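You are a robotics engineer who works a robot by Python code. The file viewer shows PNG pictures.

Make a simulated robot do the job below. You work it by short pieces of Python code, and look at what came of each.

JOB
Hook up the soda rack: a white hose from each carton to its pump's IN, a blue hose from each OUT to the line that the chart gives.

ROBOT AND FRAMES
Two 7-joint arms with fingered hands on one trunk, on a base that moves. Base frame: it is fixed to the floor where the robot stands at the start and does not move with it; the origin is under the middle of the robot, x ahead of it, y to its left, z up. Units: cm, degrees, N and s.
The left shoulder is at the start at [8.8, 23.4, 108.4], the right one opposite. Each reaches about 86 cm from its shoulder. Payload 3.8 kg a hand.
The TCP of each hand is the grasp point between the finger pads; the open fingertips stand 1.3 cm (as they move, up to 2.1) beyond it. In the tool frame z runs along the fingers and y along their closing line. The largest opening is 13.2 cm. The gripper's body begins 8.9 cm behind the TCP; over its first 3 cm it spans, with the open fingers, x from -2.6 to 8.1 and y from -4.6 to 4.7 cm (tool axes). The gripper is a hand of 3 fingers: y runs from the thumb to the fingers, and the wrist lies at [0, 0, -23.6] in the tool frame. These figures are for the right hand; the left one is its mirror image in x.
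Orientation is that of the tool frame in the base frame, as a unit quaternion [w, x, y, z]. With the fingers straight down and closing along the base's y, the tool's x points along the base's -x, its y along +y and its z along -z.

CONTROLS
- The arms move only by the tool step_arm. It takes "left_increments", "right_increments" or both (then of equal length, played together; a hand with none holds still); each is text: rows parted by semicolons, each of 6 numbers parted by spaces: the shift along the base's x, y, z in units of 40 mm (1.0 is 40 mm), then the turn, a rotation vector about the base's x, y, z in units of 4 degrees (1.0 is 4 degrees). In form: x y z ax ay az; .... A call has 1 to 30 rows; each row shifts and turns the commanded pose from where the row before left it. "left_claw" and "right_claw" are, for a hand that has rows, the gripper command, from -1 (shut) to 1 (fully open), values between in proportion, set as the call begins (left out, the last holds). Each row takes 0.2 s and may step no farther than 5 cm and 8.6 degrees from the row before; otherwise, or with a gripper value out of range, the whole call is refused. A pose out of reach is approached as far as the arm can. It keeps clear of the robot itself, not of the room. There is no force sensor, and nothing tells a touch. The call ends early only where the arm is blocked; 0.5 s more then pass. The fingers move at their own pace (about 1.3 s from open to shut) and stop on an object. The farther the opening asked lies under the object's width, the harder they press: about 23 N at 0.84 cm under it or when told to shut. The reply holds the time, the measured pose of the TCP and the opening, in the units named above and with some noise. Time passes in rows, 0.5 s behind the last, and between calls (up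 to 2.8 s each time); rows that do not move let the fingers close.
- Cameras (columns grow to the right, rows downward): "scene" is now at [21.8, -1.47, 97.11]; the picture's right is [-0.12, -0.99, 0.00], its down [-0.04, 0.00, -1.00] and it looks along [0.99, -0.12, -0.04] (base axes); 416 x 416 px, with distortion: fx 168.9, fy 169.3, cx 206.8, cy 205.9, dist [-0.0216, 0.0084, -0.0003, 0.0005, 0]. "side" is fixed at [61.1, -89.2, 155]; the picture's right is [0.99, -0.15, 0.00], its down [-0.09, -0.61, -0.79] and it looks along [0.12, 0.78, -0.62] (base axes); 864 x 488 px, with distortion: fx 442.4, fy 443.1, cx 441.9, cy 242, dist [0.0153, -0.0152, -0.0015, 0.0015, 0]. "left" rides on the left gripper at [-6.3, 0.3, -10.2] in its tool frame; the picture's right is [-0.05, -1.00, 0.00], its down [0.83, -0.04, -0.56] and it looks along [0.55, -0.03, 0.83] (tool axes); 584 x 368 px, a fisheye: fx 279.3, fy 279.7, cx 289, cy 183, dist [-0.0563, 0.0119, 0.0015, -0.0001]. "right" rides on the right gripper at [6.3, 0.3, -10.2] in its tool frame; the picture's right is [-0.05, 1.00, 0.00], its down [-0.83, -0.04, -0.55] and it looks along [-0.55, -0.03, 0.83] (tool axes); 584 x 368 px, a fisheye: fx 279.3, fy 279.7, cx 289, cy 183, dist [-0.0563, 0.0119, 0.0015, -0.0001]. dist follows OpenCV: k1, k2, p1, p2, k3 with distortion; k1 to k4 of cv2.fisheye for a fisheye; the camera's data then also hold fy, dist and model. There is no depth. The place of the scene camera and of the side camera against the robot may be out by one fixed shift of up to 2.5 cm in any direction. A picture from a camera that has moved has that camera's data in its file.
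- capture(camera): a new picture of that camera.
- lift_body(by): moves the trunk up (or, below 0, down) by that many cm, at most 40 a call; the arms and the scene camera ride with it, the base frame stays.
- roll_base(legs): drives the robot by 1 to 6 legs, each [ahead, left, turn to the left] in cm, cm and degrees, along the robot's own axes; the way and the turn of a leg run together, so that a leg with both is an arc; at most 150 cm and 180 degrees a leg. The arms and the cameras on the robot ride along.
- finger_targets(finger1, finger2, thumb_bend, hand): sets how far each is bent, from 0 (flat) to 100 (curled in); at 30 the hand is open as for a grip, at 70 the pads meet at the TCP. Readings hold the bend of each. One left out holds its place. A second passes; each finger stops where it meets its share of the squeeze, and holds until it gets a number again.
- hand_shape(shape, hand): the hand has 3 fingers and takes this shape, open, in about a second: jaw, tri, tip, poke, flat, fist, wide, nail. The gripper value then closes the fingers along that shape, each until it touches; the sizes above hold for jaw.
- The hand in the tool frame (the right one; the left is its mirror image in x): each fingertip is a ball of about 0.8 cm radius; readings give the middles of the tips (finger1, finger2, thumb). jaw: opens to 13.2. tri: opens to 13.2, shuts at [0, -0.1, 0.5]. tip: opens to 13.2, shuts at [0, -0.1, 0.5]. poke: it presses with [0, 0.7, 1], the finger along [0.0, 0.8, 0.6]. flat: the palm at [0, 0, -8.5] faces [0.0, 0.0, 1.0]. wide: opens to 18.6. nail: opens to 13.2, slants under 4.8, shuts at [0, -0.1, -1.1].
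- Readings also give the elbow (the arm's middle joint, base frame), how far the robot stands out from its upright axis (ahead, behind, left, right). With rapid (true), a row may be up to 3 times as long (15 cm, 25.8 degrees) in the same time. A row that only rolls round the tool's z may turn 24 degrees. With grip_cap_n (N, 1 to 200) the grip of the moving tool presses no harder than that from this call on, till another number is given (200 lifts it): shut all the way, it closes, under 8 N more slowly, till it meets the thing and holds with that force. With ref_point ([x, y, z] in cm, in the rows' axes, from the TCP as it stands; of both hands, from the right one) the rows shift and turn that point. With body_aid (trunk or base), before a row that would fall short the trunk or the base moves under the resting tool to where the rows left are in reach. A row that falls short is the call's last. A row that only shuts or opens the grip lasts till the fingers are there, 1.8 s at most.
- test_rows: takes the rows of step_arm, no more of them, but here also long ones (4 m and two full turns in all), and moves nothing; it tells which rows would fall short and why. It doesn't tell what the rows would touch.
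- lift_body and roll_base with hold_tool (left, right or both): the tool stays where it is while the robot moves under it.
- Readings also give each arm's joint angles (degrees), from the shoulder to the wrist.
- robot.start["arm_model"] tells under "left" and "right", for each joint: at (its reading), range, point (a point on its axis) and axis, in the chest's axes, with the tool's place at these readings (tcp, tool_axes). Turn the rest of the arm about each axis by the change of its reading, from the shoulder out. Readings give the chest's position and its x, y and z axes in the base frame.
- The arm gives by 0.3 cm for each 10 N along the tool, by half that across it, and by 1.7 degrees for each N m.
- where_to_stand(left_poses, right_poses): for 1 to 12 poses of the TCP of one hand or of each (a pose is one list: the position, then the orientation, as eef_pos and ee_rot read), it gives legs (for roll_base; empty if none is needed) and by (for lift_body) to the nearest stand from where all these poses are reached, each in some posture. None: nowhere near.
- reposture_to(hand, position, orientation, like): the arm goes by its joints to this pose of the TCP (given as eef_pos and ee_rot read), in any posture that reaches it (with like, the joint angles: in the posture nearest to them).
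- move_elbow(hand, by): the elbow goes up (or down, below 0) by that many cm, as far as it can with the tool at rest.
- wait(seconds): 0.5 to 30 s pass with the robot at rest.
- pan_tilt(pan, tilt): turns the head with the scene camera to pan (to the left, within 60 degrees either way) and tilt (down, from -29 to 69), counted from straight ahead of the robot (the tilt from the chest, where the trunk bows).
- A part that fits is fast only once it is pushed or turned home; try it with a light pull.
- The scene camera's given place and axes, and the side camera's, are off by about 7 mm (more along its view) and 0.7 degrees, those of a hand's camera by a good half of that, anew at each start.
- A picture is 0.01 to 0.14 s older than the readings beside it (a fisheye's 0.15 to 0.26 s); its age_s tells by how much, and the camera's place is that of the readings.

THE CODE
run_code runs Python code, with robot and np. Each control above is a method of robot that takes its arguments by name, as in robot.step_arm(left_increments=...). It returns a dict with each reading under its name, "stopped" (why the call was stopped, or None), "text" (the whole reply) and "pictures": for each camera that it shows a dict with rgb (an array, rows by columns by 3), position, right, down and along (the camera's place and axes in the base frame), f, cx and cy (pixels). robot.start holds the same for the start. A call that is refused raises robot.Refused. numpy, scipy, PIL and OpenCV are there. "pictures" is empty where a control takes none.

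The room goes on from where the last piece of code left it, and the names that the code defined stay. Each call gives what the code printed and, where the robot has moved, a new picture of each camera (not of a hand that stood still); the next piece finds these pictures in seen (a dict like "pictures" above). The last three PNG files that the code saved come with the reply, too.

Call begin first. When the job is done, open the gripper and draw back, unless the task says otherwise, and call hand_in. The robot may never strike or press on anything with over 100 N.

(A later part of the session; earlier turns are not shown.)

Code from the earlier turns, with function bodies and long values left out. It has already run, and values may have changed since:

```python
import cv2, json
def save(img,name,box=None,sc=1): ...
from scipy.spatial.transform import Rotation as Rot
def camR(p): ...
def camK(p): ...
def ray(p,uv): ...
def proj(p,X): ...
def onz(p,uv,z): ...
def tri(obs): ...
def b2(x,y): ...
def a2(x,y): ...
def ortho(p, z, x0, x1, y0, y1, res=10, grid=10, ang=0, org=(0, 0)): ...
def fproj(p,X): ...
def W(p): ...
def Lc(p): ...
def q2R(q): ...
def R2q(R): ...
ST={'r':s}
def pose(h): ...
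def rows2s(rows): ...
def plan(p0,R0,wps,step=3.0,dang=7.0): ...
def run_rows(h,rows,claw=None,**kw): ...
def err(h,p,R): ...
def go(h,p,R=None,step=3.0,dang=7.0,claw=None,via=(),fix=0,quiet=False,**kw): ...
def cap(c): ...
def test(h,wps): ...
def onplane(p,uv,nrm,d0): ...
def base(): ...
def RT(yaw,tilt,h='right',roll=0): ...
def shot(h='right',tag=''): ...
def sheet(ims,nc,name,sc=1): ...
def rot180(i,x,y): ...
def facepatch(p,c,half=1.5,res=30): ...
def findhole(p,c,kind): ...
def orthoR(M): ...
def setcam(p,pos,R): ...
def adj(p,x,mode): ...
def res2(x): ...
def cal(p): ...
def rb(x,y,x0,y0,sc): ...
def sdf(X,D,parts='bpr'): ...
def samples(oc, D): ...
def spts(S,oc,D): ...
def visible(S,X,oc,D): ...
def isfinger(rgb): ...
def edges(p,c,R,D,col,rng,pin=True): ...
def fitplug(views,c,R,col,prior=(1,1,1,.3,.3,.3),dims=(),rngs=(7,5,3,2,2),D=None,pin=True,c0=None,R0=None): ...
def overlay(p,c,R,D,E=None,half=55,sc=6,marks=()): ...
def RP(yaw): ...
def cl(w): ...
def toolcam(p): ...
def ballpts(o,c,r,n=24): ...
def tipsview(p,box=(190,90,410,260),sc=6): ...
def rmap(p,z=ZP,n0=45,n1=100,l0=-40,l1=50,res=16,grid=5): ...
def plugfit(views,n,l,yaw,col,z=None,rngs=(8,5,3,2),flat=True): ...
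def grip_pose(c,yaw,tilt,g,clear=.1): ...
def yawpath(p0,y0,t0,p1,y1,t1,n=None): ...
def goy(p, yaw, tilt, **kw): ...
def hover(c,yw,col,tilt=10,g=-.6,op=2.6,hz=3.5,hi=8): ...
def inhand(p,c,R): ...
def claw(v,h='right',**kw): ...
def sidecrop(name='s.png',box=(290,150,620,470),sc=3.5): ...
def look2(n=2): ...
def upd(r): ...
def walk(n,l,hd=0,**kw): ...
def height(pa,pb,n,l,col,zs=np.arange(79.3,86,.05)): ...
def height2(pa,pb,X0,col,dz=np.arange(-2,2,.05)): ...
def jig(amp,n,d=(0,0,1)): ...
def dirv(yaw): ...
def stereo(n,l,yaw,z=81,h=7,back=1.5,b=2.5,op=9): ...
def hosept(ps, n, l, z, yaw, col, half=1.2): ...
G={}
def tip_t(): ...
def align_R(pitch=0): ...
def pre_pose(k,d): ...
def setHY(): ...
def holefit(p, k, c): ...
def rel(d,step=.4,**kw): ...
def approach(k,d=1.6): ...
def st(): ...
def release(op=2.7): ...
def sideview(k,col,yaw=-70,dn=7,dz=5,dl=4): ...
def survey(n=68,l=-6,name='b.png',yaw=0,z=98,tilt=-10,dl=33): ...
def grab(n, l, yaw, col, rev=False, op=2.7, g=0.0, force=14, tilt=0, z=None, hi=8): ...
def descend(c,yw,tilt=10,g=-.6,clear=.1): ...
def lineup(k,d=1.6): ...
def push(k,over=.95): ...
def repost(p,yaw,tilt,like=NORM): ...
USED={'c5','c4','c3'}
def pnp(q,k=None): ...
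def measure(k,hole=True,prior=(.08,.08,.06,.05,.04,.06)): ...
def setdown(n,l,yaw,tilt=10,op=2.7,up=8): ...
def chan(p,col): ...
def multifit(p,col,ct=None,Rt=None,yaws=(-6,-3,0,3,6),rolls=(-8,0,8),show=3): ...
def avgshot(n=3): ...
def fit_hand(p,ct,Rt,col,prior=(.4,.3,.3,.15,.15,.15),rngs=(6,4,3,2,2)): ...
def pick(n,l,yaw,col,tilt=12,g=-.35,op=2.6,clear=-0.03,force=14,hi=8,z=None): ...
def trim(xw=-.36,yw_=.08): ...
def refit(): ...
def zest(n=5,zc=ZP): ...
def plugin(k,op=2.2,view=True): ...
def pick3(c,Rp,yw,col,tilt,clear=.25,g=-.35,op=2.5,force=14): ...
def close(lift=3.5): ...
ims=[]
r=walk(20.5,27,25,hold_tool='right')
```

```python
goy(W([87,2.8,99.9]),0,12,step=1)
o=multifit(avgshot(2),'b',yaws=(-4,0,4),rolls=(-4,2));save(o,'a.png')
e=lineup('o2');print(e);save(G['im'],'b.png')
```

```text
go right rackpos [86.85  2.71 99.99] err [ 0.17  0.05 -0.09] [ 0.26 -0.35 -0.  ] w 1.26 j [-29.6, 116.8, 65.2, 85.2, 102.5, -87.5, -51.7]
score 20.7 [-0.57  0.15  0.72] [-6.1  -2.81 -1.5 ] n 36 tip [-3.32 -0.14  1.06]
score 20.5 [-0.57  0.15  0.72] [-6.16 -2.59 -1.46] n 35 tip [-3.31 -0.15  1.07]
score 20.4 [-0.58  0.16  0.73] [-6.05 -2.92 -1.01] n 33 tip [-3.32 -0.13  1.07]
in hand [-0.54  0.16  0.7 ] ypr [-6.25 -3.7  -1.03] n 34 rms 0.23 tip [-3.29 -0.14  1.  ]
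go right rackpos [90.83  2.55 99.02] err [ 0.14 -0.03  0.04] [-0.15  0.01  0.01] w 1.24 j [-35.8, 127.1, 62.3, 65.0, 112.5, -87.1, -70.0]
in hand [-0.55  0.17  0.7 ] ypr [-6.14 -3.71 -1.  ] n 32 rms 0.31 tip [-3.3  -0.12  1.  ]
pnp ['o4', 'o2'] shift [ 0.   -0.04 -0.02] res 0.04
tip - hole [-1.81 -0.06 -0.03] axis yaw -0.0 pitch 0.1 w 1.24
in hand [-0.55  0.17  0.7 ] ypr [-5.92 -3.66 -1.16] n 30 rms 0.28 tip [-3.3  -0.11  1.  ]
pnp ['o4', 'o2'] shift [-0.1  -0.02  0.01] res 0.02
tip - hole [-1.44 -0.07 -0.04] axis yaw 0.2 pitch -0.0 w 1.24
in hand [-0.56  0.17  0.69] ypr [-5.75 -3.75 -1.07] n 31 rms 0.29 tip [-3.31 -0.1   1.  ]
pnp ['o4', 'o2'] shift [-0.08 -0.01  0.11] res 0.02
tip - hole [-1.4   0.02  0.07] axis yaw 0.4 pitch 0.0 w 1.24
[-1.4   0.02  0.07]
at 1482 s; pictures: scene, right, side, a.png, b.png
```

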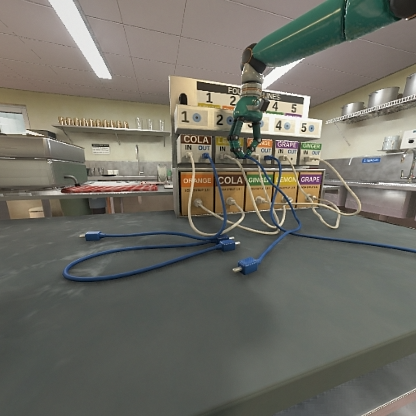

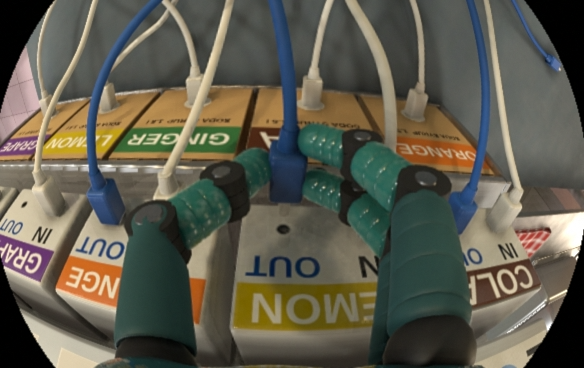

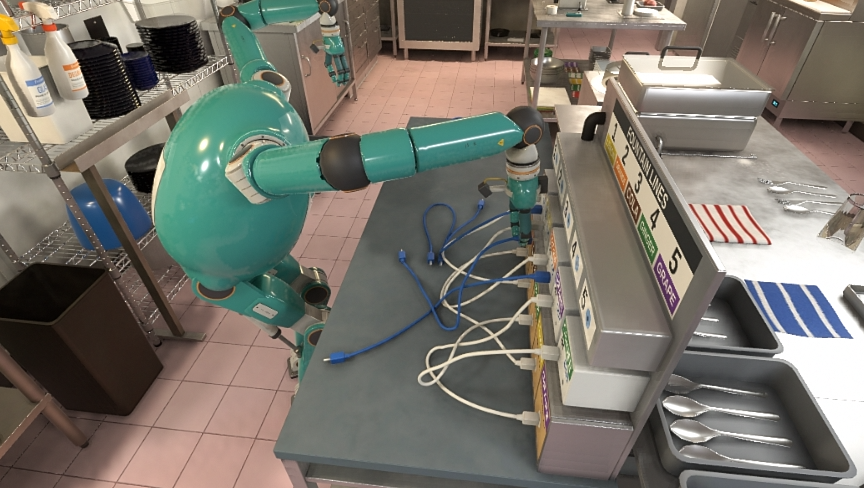

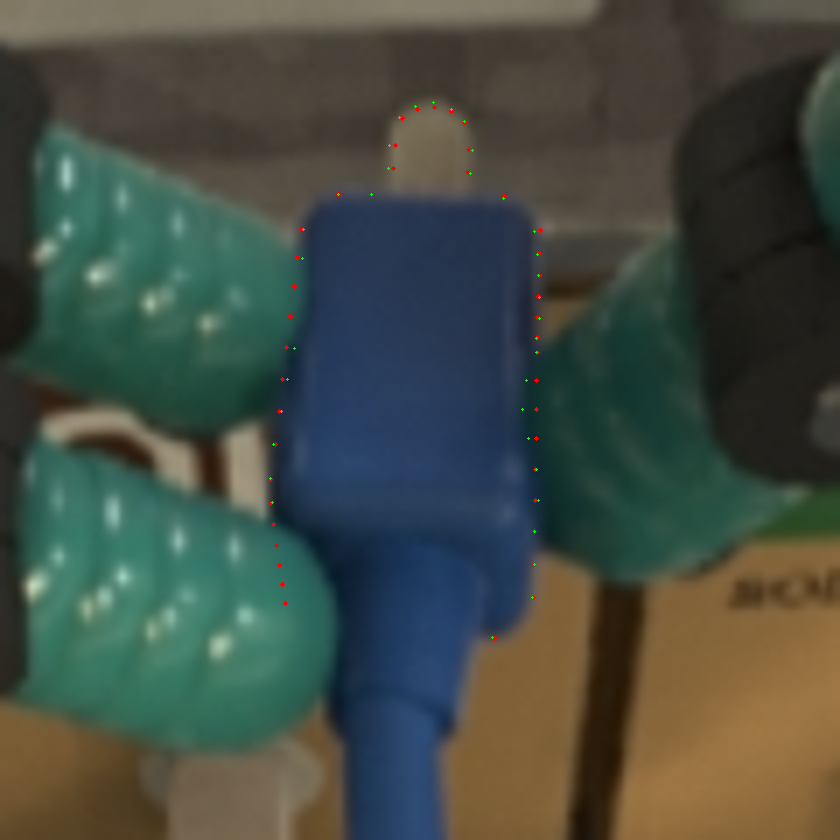

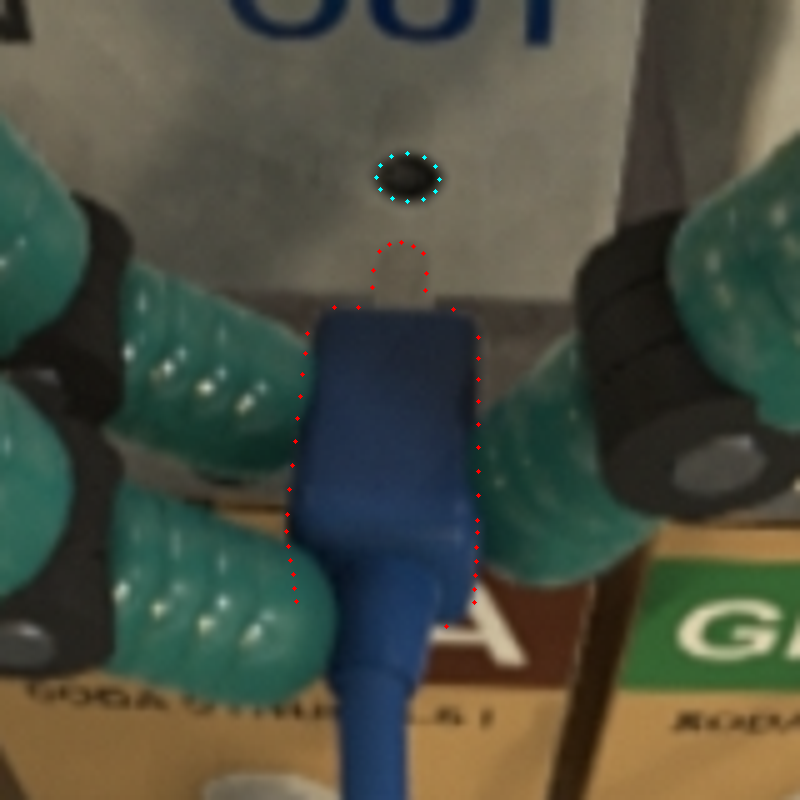

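```python
G['e'][1]=0
ok=push('o2');print(ok)
if ok:
    USED.add('o2');release(2.2)
    o=sideview('o2','b',yaw=-60,dn=8,dz=6,dl=6);save(o,'a.png')
```

```text
in hand [-0.55  0.21  0.69] ypr [-6.21 -3.77 -1.11] n 26 rms 0.25 tip [-3.3  -0.09  0.99]
tip - hole [ 0.67  0.05 -0.  ] axis yaw -0.1 pitch -0.1 w 1.2
tcp [93.99  2.64 99.23] tilt 5.28 cam [ 86.96   2.08 108.77] w 1.21
in hand [-0.46  0.23  0.69] ypr [-6.09 -3.24 -1.29] n 25 rms 0.28 tip [-3.2  -0.07  1.01]
tip - hole [ 1.49  0.13 -0.  ] axis yaw 0.5 pitch -1.4 w 1.21
tcp [93.87  2.7  99.01] tilt 6.66 cam [ 86.3    2.11 108.55] w 1.2
in hand [-0.64  0.21  0.71] ypr [-6.18 -3.   -1.59] n 20 rms 0.24 tip [-3.38 -0.09  1.04]
tip - hole [1.23 0.14 0.01] axis yaw 0.1 pitch -0.3 w 1.2
tcp [93.9   2.55 99.09] tilt 5.63 cam [ 86.85   1.99 108.73] w 1.14
depth in / home / pulled 0.67 1.49 1.23
True
seat o2 gap 0.10 [-1.46 -0.05  0.03] [-1.11  0.53 -7.12] n 32 rms 0.23
at 1499 s; pictures: scene, right, side, c.png, a.png
```

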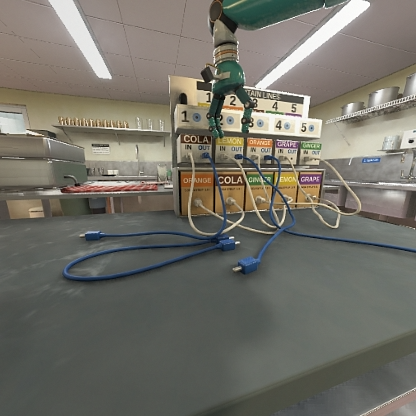

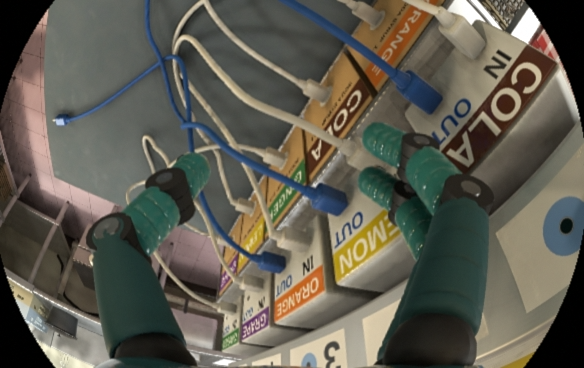

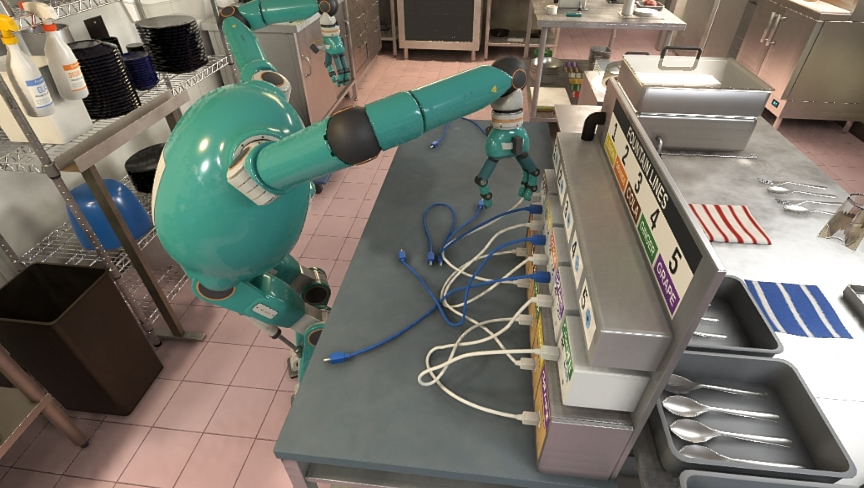

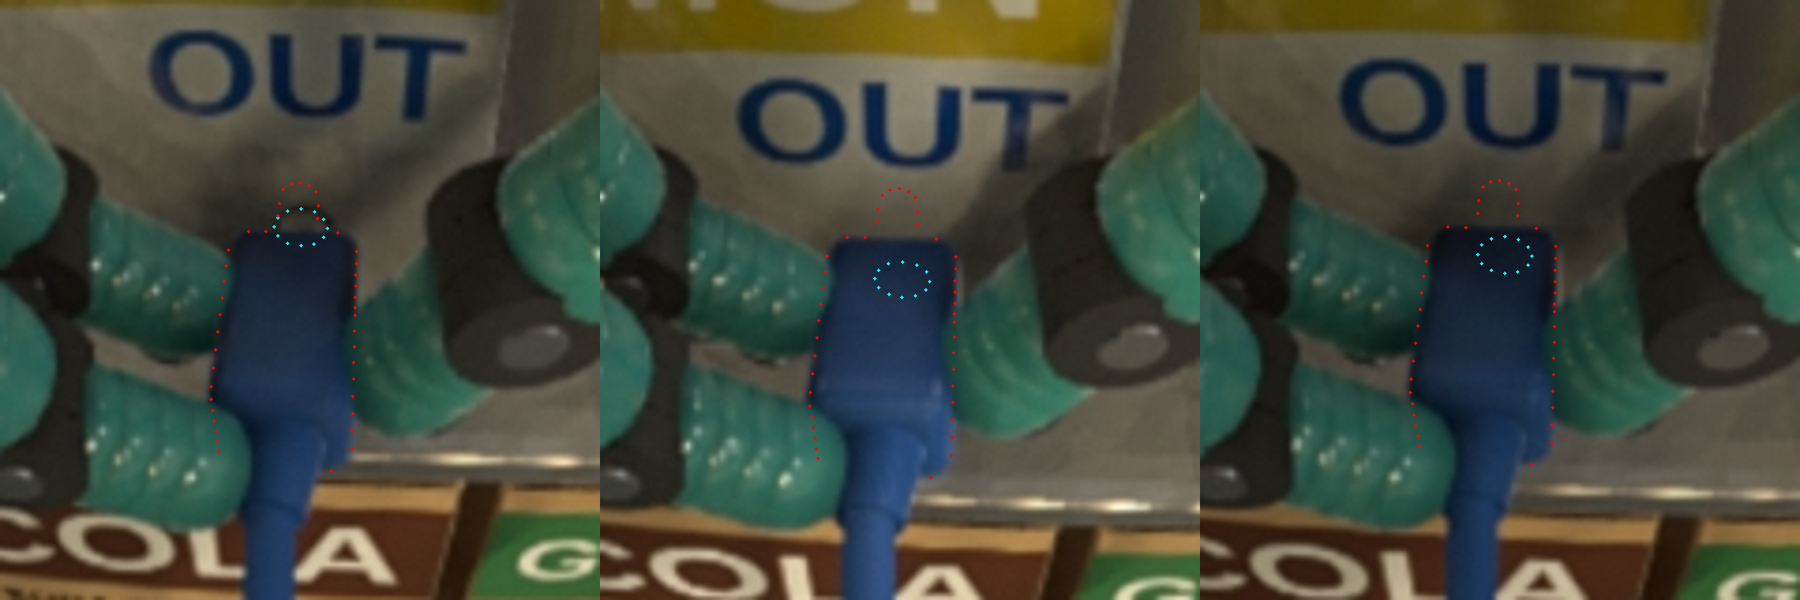

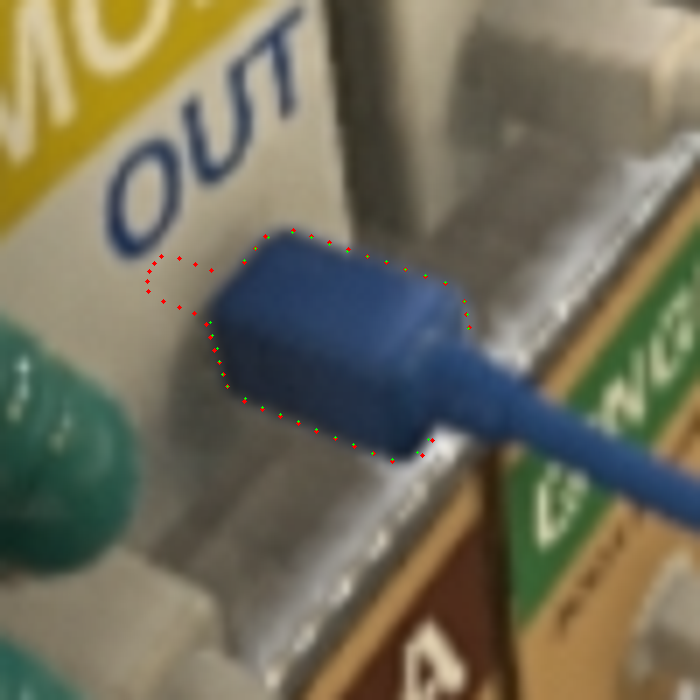

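```python
goy(W([80,5,111]),0,12,quiet=True,claw=cl(2.6))
for l in (16,4.8,-2,-6.4):
    for tl in (8,13):
        t=test('right',[(W([90,l,110.9]),RT(0,tl)),(W([96.5,l,110.9]),RT(0,tl))]);print(l,tl,t['text'][:420].replace('\n',' | '))
```

```text
16 8 right hand would fall short: row 2 (row 2: joint 2 at its end (1 is at the shoulder); short by 6.3 cm and 0.0 degrees; another posture of the arm reaches the last pose; with body_aid the robot looks for a place from which the rows are in reach) | right fingertips at the last pose, as now bent (base frame): [[96.9, -6.8, 110.3], [99.2, -7.4, 110.6], [96.9, -11.3, 110.5]]
16 13 right hand would fall short: row 2 (row 2: joint 2 at its end (1 is at the shoulder); short by 4.1 cm and 0.0 degrees; another posture of the arm reaches the last pose; with body_aid the robot looks for a place from which the rows are in reach) | right fingertips at the last pose, as now bent (base frame): [[96.9, -6.8, 110.2], [99.2, -7.4, 110.7], [96.9, -11.3, 110.6]]
4.8 8 right hand would fall short: row 2 (row 2: joint 2 at its end (1 is at the shoulder); short by 2.9 cm and 0.0 degrees; another posture of the arm reaches the last pose; with body_aid the robot looks for a place from which the rows are in reach) | right fingertips at the last pose, as now bent (base frame): [[94.0, -17.6, 110.3], [96.3, -18.3, 110.6], [94.1, -22.1, 110.5]]
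4.8 13 right hand would fall short: row 2 (row 2: joint 2 at its end (1 is at the shoulder); short by 0.6 cm and 0.0 degrees; another posture of the arm reaches the last pose; with body_aid the robot looks for a place from which the rows are in reach) | right fingertips at the last pose, as now bent (base frame): [[94.1, -17.7, 110.2], [96.3, -18.3, 110.7], [94.1, -22.1, 110.6]]
-2 8 right hand would fall short: row 2 (row 2: joint 2 at its end (1 is at the shoulder); short by 2.9 cm and 0.0 degrees; another posture of the arm reaches the last pose; with body_aid the robot looks for a place from which the rows are in reach) | right fingertips at the last pose, as now bent (base frame): [[92.3, -24.2, 110.3], [94.6, -24.8, 110.6], [92.3, -28.7, 110.5]]
-2 13 right hand would fall short: row 2 (row 2: joint 2 at its end (1 is at the shoulder); short by 0.6 cm and 0.0 degrees; another posture of the arm reaches the last pose; with body_aid the robot looks for a place from which the rows are in reach) | right fingertips at the last pose, as now bent (base frame): [[92.4, -24.2, 110.2], [94.6, -24.8, 110.7], [92.4, -28.7, 110.6]]
-6.4 8 right hand would fall short: row 2 (row 2: joint 2 at its end (1 is at the shoulder); short by 3.7 cm and 0.0 degrees; the last pose is in reach with the trunk moved by 5.0 cm; with body_aid the robot looks for a place from which the rows are in reach) | right fingertips at the last pose, as now bent (base frame): [[91.2, -28.5, 110.3], [93.5, -29.1, 110.6], [91.2, -32.9, 110.5]]
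-6.4 13 right hand would fall short: row 2 (row 2: the arm is stretched; short by 1.6 cm and 0.0 degrees; another posture of the arm reaches the last pose; with body_aid the robot looks for a place from which the rows are in reach) | right fingertips at the last pose, as now bent (base frame): [[91.2, -28.5, 110.2], [93.5, -29.1, 110.7], [91.3, -32.9, 110.6]]
at 1501 s; pictures: scene, right, side
```

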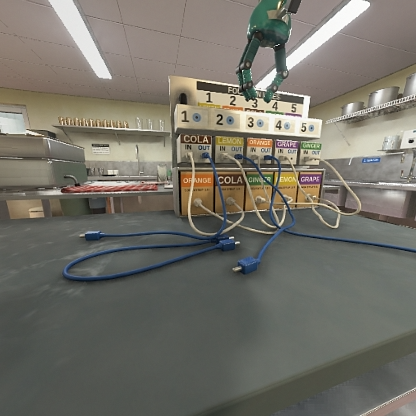

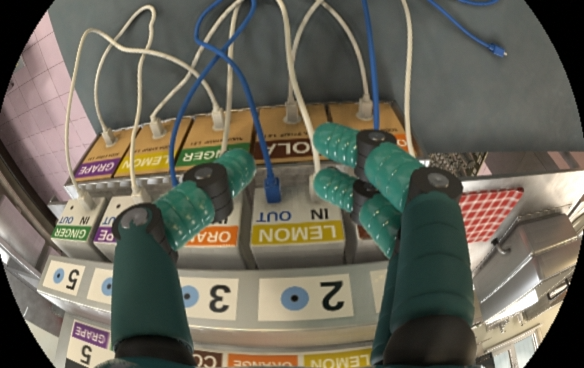

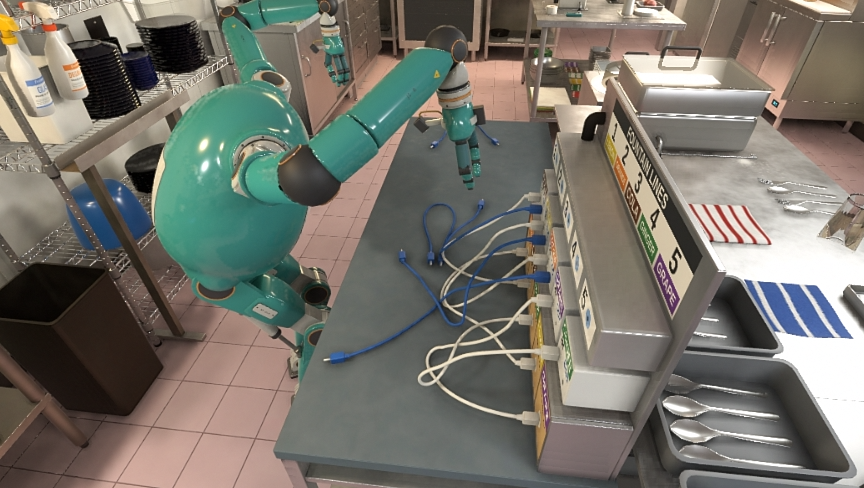

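```python
r=upd(robot.lift_body(by=10,hold_tool='right'));print(r['stopped'],Lc(np.array(r['chest position'])),r['chest axes'],r['trunk travel left (down, up)'],r['stands out'],r['right_joint angles'],Lc(np.array(r['left_eef_pos'])))
for l in (10,4.8,0,-6.4):
    for tl in (6,13):
        t=test('right',[(W([90,l,110.9]),RT(0,tl)),(W([97,l,110.9]),RT(0,tl))]);print(l,tl,t['text'][:200].replace('\n',' | '))
```

```text
None [ 19.57  26.89 117.76] [[0.9723, 0.1715, -0.1587], [-0.1737, 0.9848, 0.0001], [0.1563, 0.0274, 0.9873]] [-47.5, 0.7] [48.5, 28.0, 60.9, 57.8] [-40.4, 125.2, 55.3, 91.6, 109.4, -80.3, -45.0] [ 29.54  81.85 112.08]
10 6 right hand would fall short: row 1, 2 (row 1: joint 1, 2 at its end (1 is at the shoulder); short by 1.1 cm and 1.0 degrees; the last pose is in reach with the trunk moved by -5.0 cm; with body_aid th
10 13 right hand would fall short: row 2 (row 2: joint 1, 2 at its end (1 is at the shoulder); short by 5.7 cm and 0.0 degrees; another posture of the arm reaches the last pose; with body_aid the robot look
4.8 6 right hand would fall short: row 2 (row 2: joint 1, 2 at its end (1 is at the shoulder); short by 6.6 cm and 0.0 degrees; the last pose is in reach with the trunk moved by -5.0 cm; with body_aid the r
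4.8 13 right hand would fall short: row 2 (row 2: joint 1, 2 at its end (1 is at the shoulder); short by 3.7 cm and 0.0 degrees; another posture of the arm reaches the last pose; with body_aid the robot look
0 6 right hand would fall short: row 2 (row 2: joint 1, 2 at its end (1 is at the shoulder); short by 5.8 cm and 0.0 degrees; the last pose is in reach with the trunk moved by -5.0 cm; with body_aid the r
0 13 right hand would fall short: row 2 (row 2: joint 1, 2 at its end (1 is at the shoulder); short by 3.0 cm and 0.0 degrees; another posture of the arm reaches the last pose; with body_aid the robot look
-6.4 6 right hand would fall short: row 2 (row 2: joint 1, 2 at its end (1 is at the shoulder); short by 6.0 cm and 0.0 degrees; no clear posture reaches the last pose from here; it does with the base 10.0 c
-6.4 13 right hand would fall short: row 2 (row 2: joint 1, 2 at its end (1 is at the shoulder); short by 3.0 cm and 0.0 degrees; another posture of the arm reaches the last pose; with body_aid the robot look
at 1503 s; pictures: scene, left, side
```

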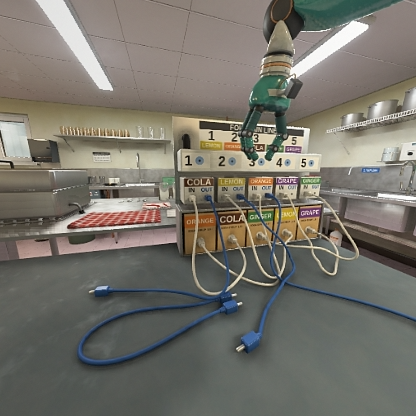

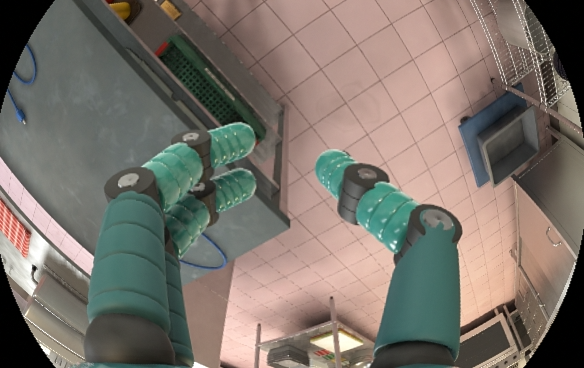

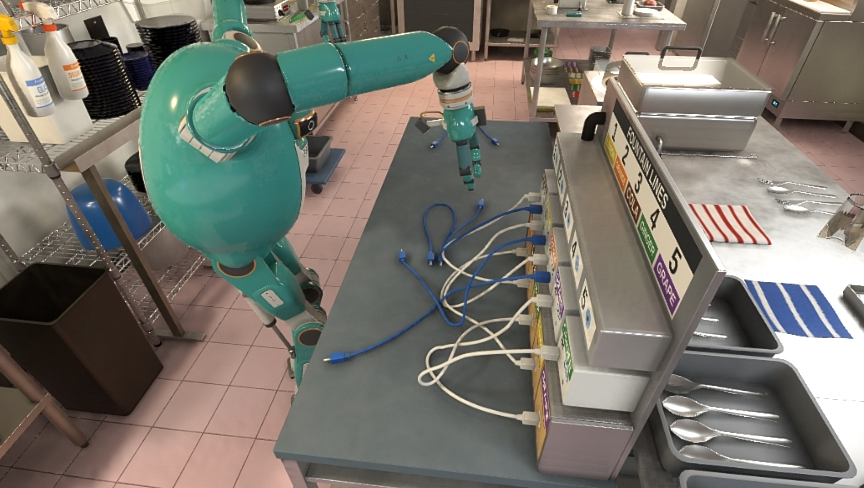

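```python
r=upd(robot.lift_body(by=-6,hold_tool='right'));print(r['stopped'],Lc(np.array(r['chest position'])),r['stands out'],r['right_joint angles'])
r=walk(20,27,42,hold_tool='right');print(r['stopped'],Lc(np.array(r['chest position'])),r['stands out'],r['right_joint angles'],Lc(np.array(r['left_eef_pos'])))
for l in (16,10,4.8,0,-6.4):
    for tl in (6,13):
        t=test('right',[(W([90,l,110.9]),RT(0,tl)),(W([97,l,110.9]),RT(0,tl))]);print(l,tl,t['text'][:200].replace('\n',' | '))
```

```text
None [ 23.03  28.52 111.77] [48.5, 28.0, 57.1, 59.5] [-19.7, 116.3, 63.7, 94.2, 105.7, -98.0, -42.4]
base (array([20.22, 27.35]), 41.9) hand [ 79.94   5.2  110.86]
None [ 22.57  29.09 111.81] [35.2, 28.0, 57.2, 62.3] [-36.8, 89.6, 92.2, 105.2, 97.0, -115.2, -39.5] [ 12.91  81.95 106.12]
16 6 every row is in reach | right fingertips at the last pose, as now bent (base frame): [[97.2, -6.9, 110.2], [99.5, -7.5, 110.5], [97.3, -11.3, 110.4]]
16 13 every row is in reach | right fingertips at the last pose, as now bent (base frame): [[97.3, -6.9, 110.1], [99.6, -7.5, 110.6], [97.3, -11.3, 110.5]]
10 6 every row is in reach | right fingertips at the last pose, as now bent (base frame): [[95.7, -12.7, 110.2], [98.0, -13.3, 110.5], [95.8, -17.1, 110.4]]
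10 13 every row is in reach | right fingertips at the last pose, as now bent (base frame): [[95.8, -12.7, 110.1], [98.1, -13.3, 110.6], [95.8, -17.2, 110.5]]
4.8 6 every row is in reach | right fingertips at the last pose, as now bent (base frame): [[94.4, -17.7, 110.2], [96.7, -18.3, 110.5], [94.4, -22.2, 110.4]]
4.8 13 every row is in reach | right fingertips at the last pose, as now bent (base frame): [[94.5, -17.7, 110.1], [96.7, -18.3, 110.6], [94.5, -22.2, 110.5]]
0 6 every row is in reach | right fingertips at the last pose, as now bent (base frame): [[93.2, -22.4, 110.2], [95.5, -23.0, 110.5], [93.2, -26.8, 110.4]]
0 13 every row is in reach | right fingertips at the last pose, as now bent (base frame): [[93.2, -22.4, 110.1], [95.5, -23.0, 110.6], [93.3, -26.8, 110.5]]
-6.4 6 every row is in reach | right fingertips at the last pose, as now bent (base frame): [[91.5, -28.5, 110.2], [93.9, -29.1, 110.5], [91.6, -33.0, 110.4]]
-6.4 13 every row is in reach | right fingertips at the last pose, as now bent (base frame): [[91.6, -28.6, 110.1], [93.9, -29.2, 110.6], [91.6, -33.0, 110.5]]
at 1508 s; pictures: scene, left, side
```

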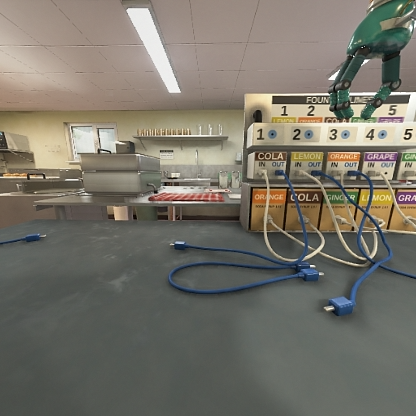

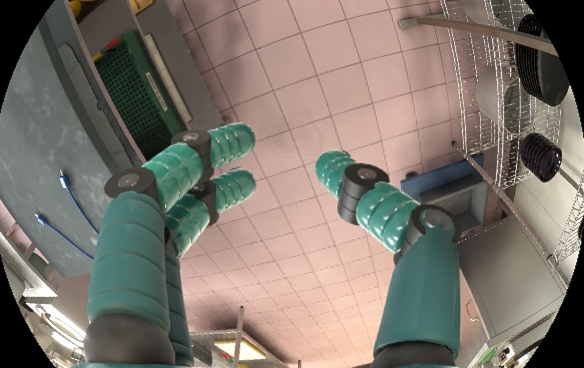

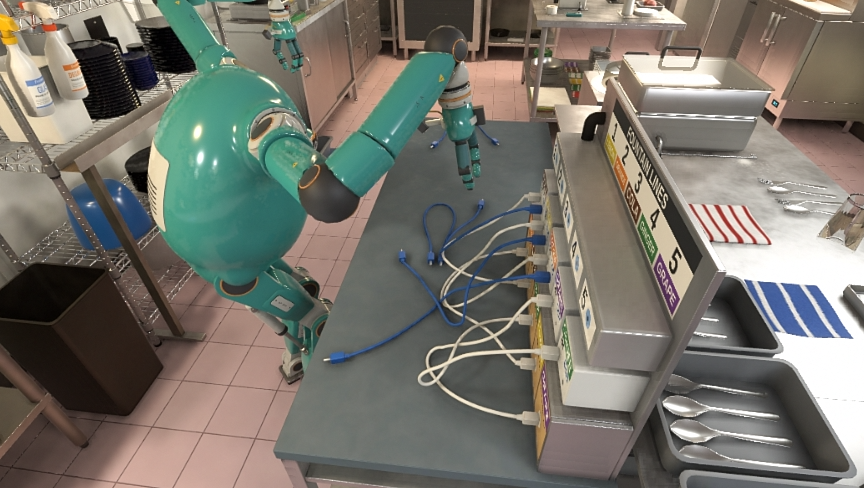

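```python
p=seen['side']
for u in [(200,338),(246,268),(268,208),(150,330),(160,375)]:
    print(u,Lc(onz(p,u,0)))
print('left elbow',Lc(np.array(ST['r']['left_elbow'])),'left hand',Lc(np.array(ST['r']['left_eef_pos'])),base())
```

```text
(200, 338) [-38.97  45.95   0.  ]
(246, 268) [-39.86  93.11   0.  ]
(268, 208) [-51.83 149.13   0.  ]
(150, 330) [-63.94  47.87   0.  ]
(160, 375) [-45.02  25.87   0.  ]
left elbow [-11.9   65.26 130.32] left hand [ 12.91  81.95 106.12] (array([20.22, 27.35]), 41.9)
at 1508 s; pictures: none, as the robot has not moved
```

```python
goy(W([78,14,108]),10,10,quiet=True)
r=walk(19.5,58,40);print(r['stopped'])
goy(W([79,42,93]),30,0,claw=cl(9));p=cal(shot())
save(rmap(p,n0=66,n1=96,l0=22,l1=56,res=30),'b.png')
```

```text
base (array([19.73, 58.21]), 39.599999999999994) hand [ 76.54  43.2  108.  ]
None
go right rackpos [79.31 41.88 92.87] err [-0.27  0.2   0.13] [-0.02  0.11 -0.1 ] w 8.84 j [-44.8, 99.0, 62.0, 107.3, 101.2, -83.5, -65.2]
at 1515 s; pictures: scene, right, left, side, b.png
```

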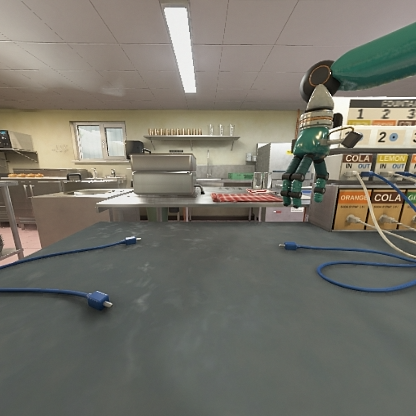

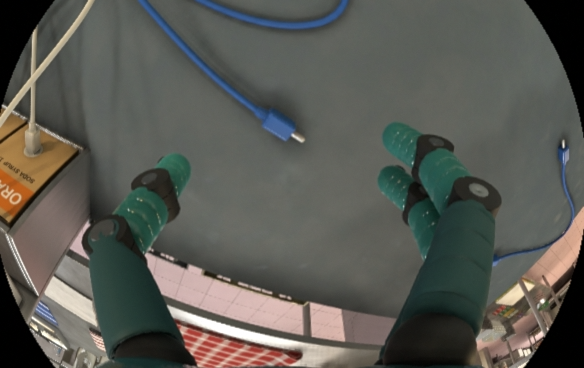

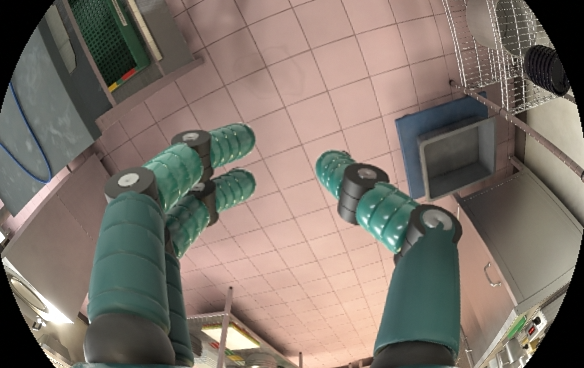

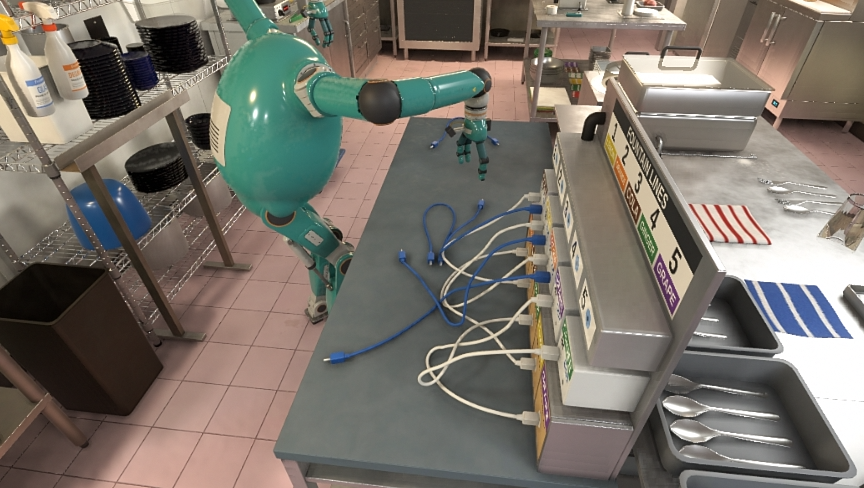

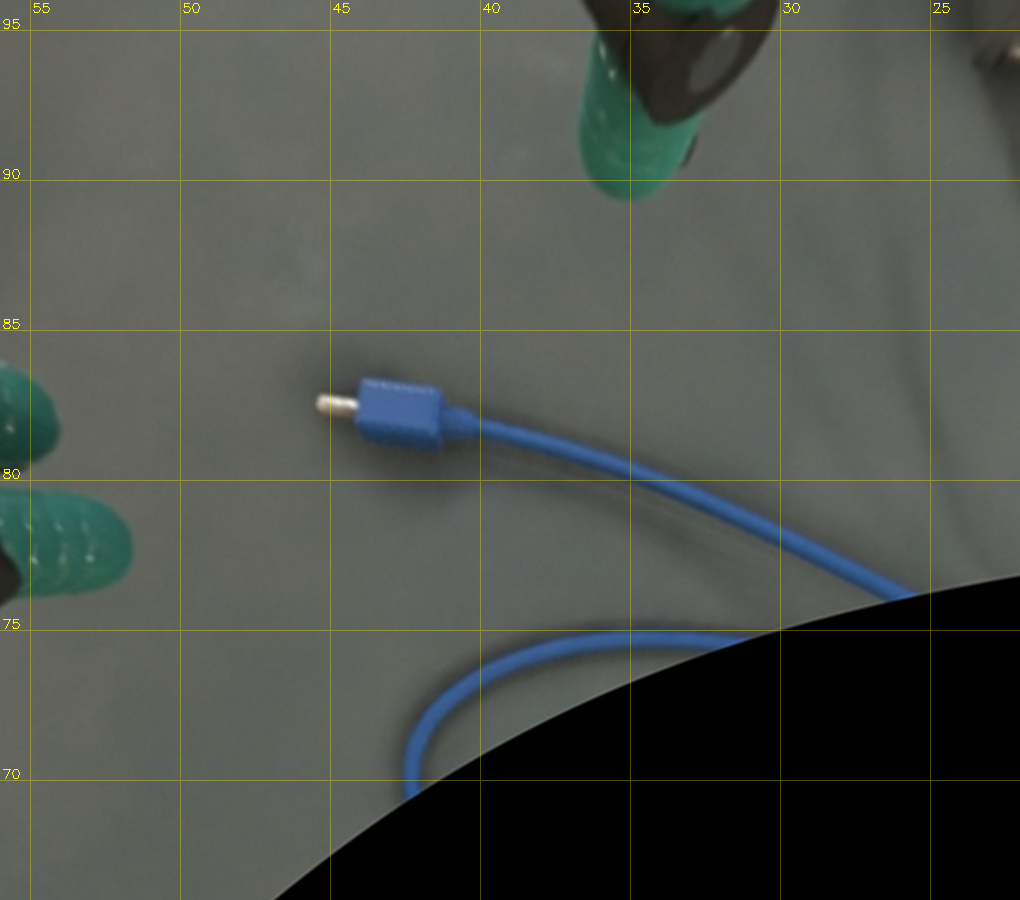

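```python
pick(82.2,42.6,83,'b',tilt=13)
z1=zest(1);print(G['z0'])
sheet(G['ov'],2,'a.png')
```

```text
go right rackpos [82.01 40.61 84.29] err [0.06 0.01 0.04] [-0.17 -0.1   0.36] w 2.61 j [-44.3, 97.5, 43.5, 100.3, 108.6, -58.2, -133.5]
plug [82.24 42.58 79.96] [82.5   1.27  2.15] n 40 rms 0.19
down: err [ 0.03 -0.07 -0.03]
expected [-0.27  0.11  0.96]
in hand [-0.27  0.07  0.89] ypr [-0.37  4.36  2.09] n 40 rms 0.25 tip [-2.97  0.05  1.58]
in hand [-0.29  0.07  0.93] ypr [-0.32  4.15  2.43] n 40 rms 0.25 tip [-2.99  0.05  1.61]
z in hand [0.89] 0.89
0.9364128888504533
at 1522 s; pictures: scene, right, side, a.png
```

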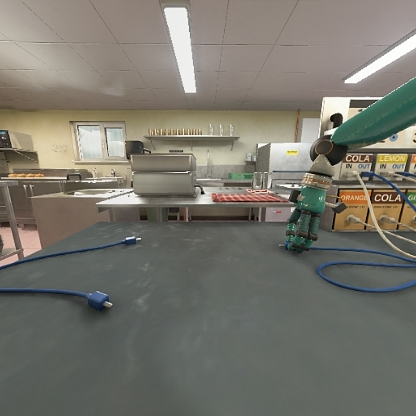

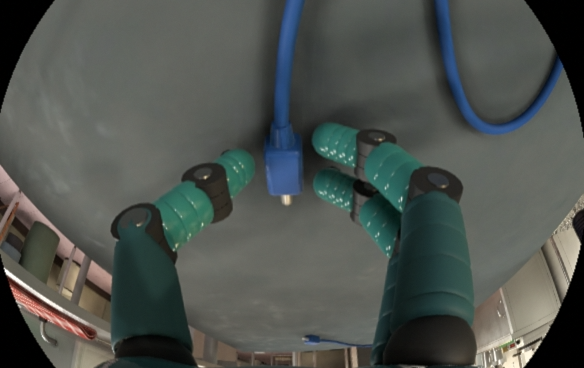

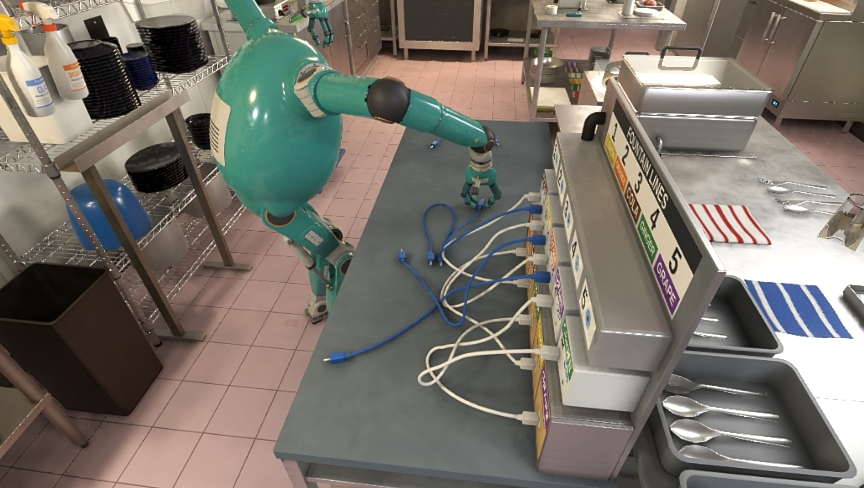

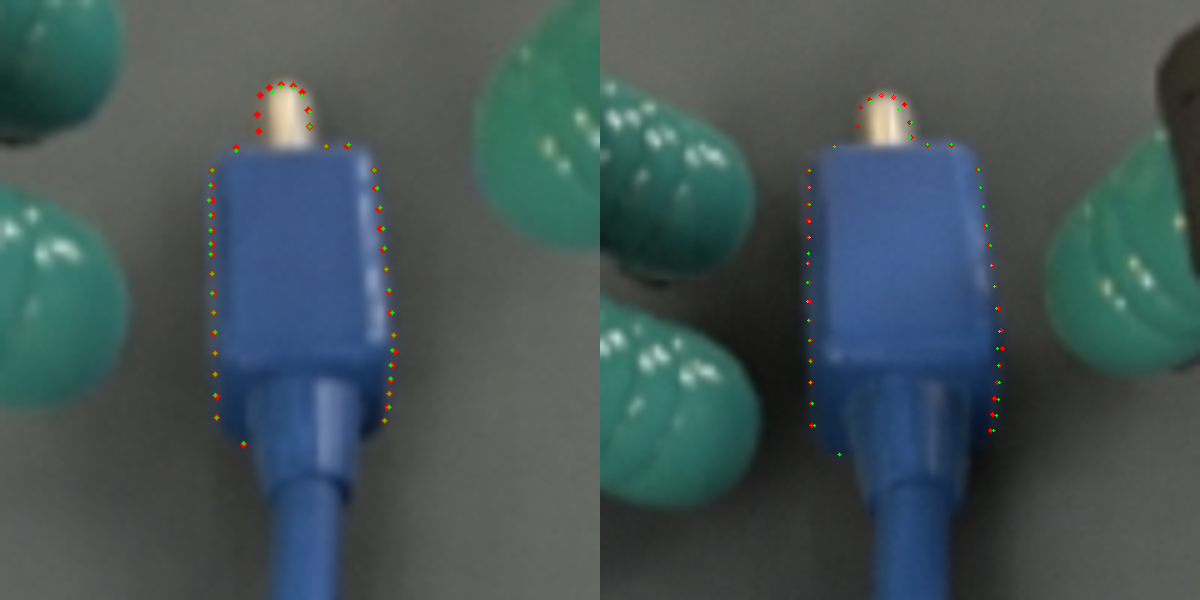

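```python
G['z0']=.9
close(4)
goy(W([83,36,98]),50,13,step=2,quiet=True)
goy(W([85,26,110]),10,15,step=1.5)
r=walk(20,32,40,hold_tool='right');print(r['stopped'])
goy(W([85,8,114]),0,15,step=1.5)
r=walk(20,16,40,hold_tool='right');print(r['stopped'])
goy(W([87,-6.4,111.5]),0,12,step=1.5)
o=multifit(avgshot(2),'b',yaws=(-4,0,4),rolls=(-4,2));save(o,'b.png')
```

```text
w 1.24
score 17.9 [-0.37  0.1   0.91] [-5.5   4.79 -2.36] n 31 tip [-3.05 -0.16  1.62]
w 1.25
in hand [-0.37  0.08  0.91] ypr [-4.58  4.54 -1.28] n 30 rms 0.24 tip [-3.05 -0.14  1.6 ]
go right rackpos [ 85.06  26.16 110.07] err [-0.09 -0.14 -0.07] [ 0.19 -0.29 -0.05] w 1.24 j [-46.2, 87.6, 92.4, 87.1, 92.6, -104.3, -73.0]
base (array([20.12, 32.39]), 40.099999999999994) hand [ 85.11  26.54 110.04]
None
go right rackpos [ 85.03   7.75 114.06] err [ 0.04  0.25 -0.06] [-0.21 -0.02  0.11] w 1.22 j [-40.6, 97.4, 93.3, 89.6, 92.1, -111.2, -50.8]
base (array([20.12, 15.79]), 39.8) hand [ 85.08   7.88 113.95]
None
go right rackpos [ 87.01  -6.44 111.62] err [-0.    0.04 -0.12] [-0.07 -0.06  0.2 ] w 1.18 j [-41.0, 101.3, 87.7, 85.3, 94.2, -107.2, -50.6]
score 14.5 [-0.57  0.13  0.85] [-11.12   2.13   3.02] n 26 tip [-3.23 -0.41  1.43]
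score 13.9 [-0.57  0.13  0.89] [-10.88   3.95   2.8 ] n 26 tip [-3.22 -0.39  1.55]
score 12.7 [-0.29  0.19  0.91] [-10.51   8.75   3.19] n 22 tip [-2.88 -0.32  1.79]
at 1547 s; pictures: scene, right, left, side, a.png, b.png
```

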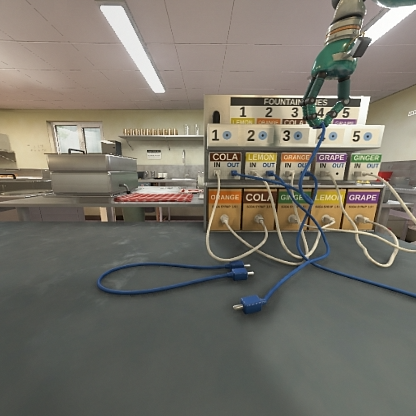

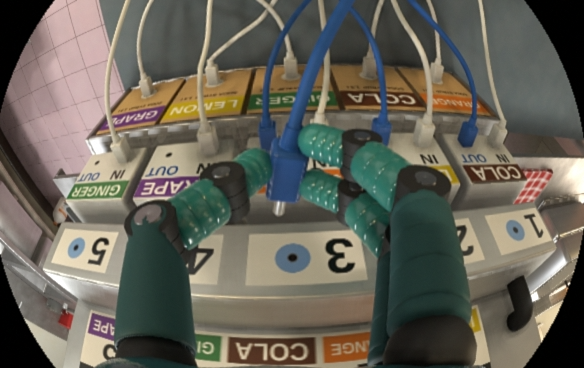

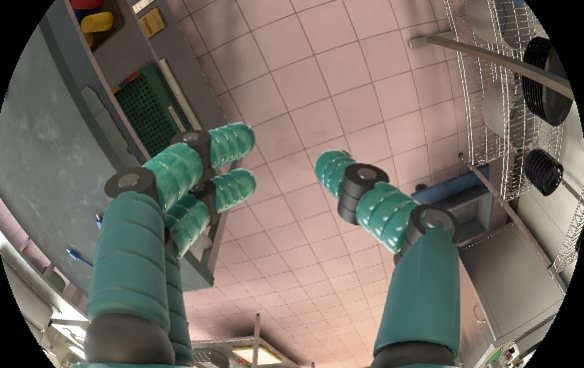

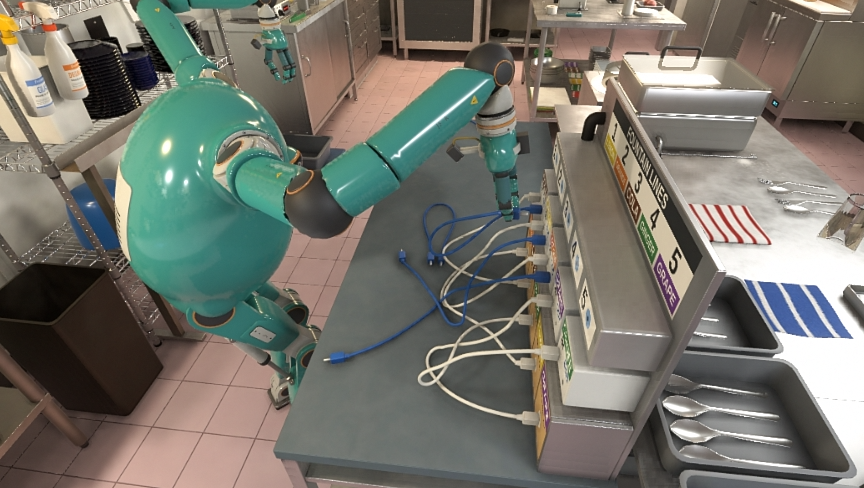

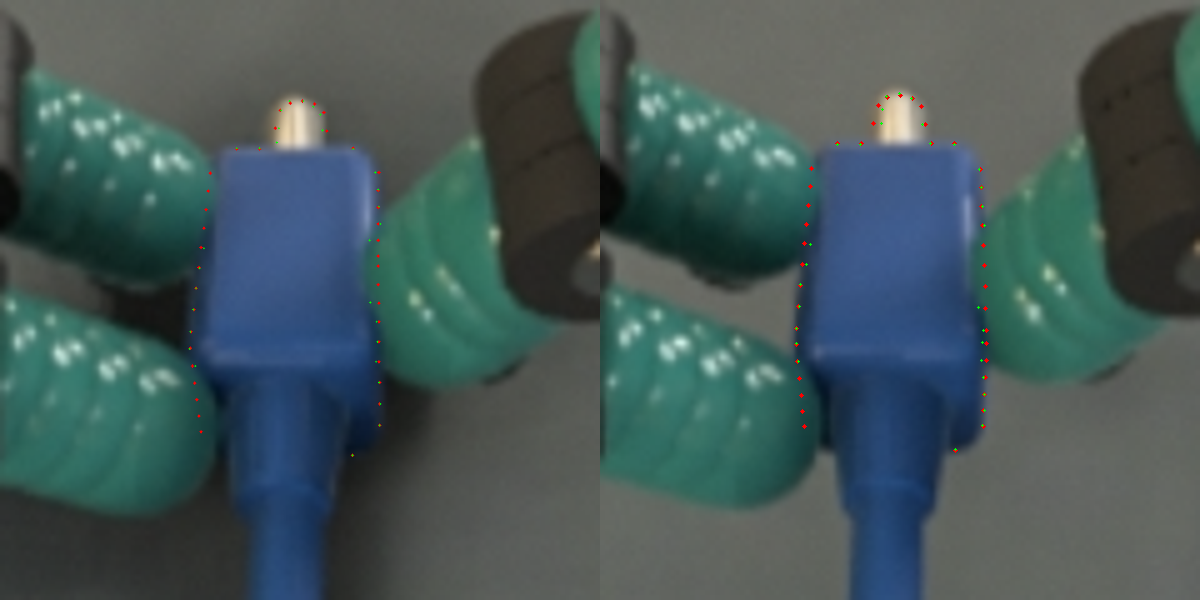

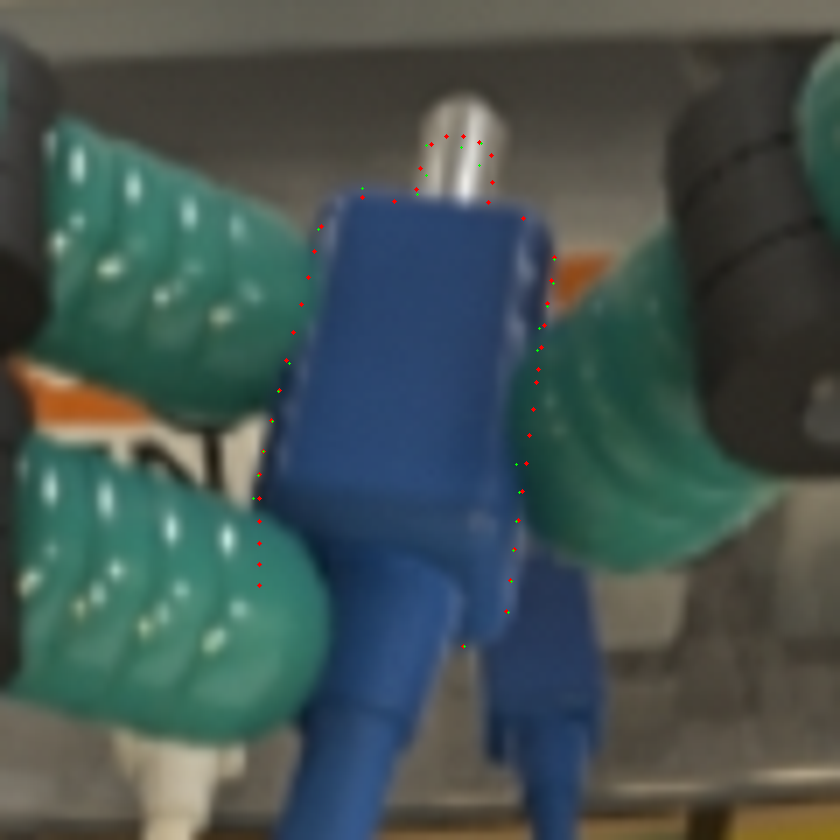

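```python
def multifit(p,col,ct=None,Rt=None,yaws=(-6,-3,0,3,6),rolls=(0,),pitches=(0,),show=3):
    ct=G['ct'] if ct is None else ct;Rt=G['Rt'] if Rt is None else Rt
    q=toolcam(p);res=[]
    if G.get('z0') is not None:
        v=ct-q['position'];ct=ct+v*(G['z0']-ct[2])/v[2]
    for y in yaws:
      for pt in pitches:
        for r_ in rolls:
            R1=Rt@Rot.from_euler('ZYX',[y,pt,r_],degrees=True).as_matrix()
            c,R,D,I=fitplug([q],ct,R1,col,prior=(.2,.15,.05,.15,.1,.12),rngs=(4,3,2,2))
            X,_=spts([a[0] for a in I['E'][0]],(q['position']-c)@R,D)
            rr=np.sum((fproj(q,X@R.T+c)-np.array([a[1] for a in I['E'][0]]))*np.array([a[2] for a in I['E'][0]]),1)
            sc=np.sum(np.exp(-.5*(rr/.5)**2)*np.array([a[3] for a in I['E'][0]]))
            res.append((sc,c,R,D,I))
    res.sort(key=lambda a:-a[0])
    for sc,c,R,D,I in res[:show]:
        print('score %.1f'%sc,c,Rot.from_matrix((RT(0,10).T@RP(0)).T@R).as_euler('ZYX',True),'n',I['n'],'tip',c+R[:,0]*(D['L']/2+D['lp']))
    sc,c,R,D,I=res[0];G['ct'],G['Rt']=c,R
    return overlay(q,c,R,D,I['E'][0],60,7)
goy(W([87,-6.4,111.2]),10,6,step=1)
o=multifit(avgshot(2),'b',yaws=(-3,0,3),pitches=(0,-4,-8,-12));save(o,'b.png')
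```

```text
go right rackpos [ 87.11  -6.5  111.18] err [-0.08  0.12  0.02] [ 0.33 -0.05 -0.09] w 1.18 j [-41.2, 104.6, 85.8, 78.2, 97.7, -109.7, -63.8]
score 18.3 [-0.62  0.11  0.88] [-12.36  -5.86   0.92] n 30 tip [-3.33 -0.48  1.07]
score 18.3 [-0.62  0.11  0.88] [-12.33  -5.7    0.93] n 30 tip [-3.33 -0.48  1.08]
score 18.3 [-0.62  0.11  0.88] [-12.34  -5.46   0.95] n 30 tip [-3.33 -0.48  1.09]
at 1549 s; pictures: scene, right, side, b.png
```

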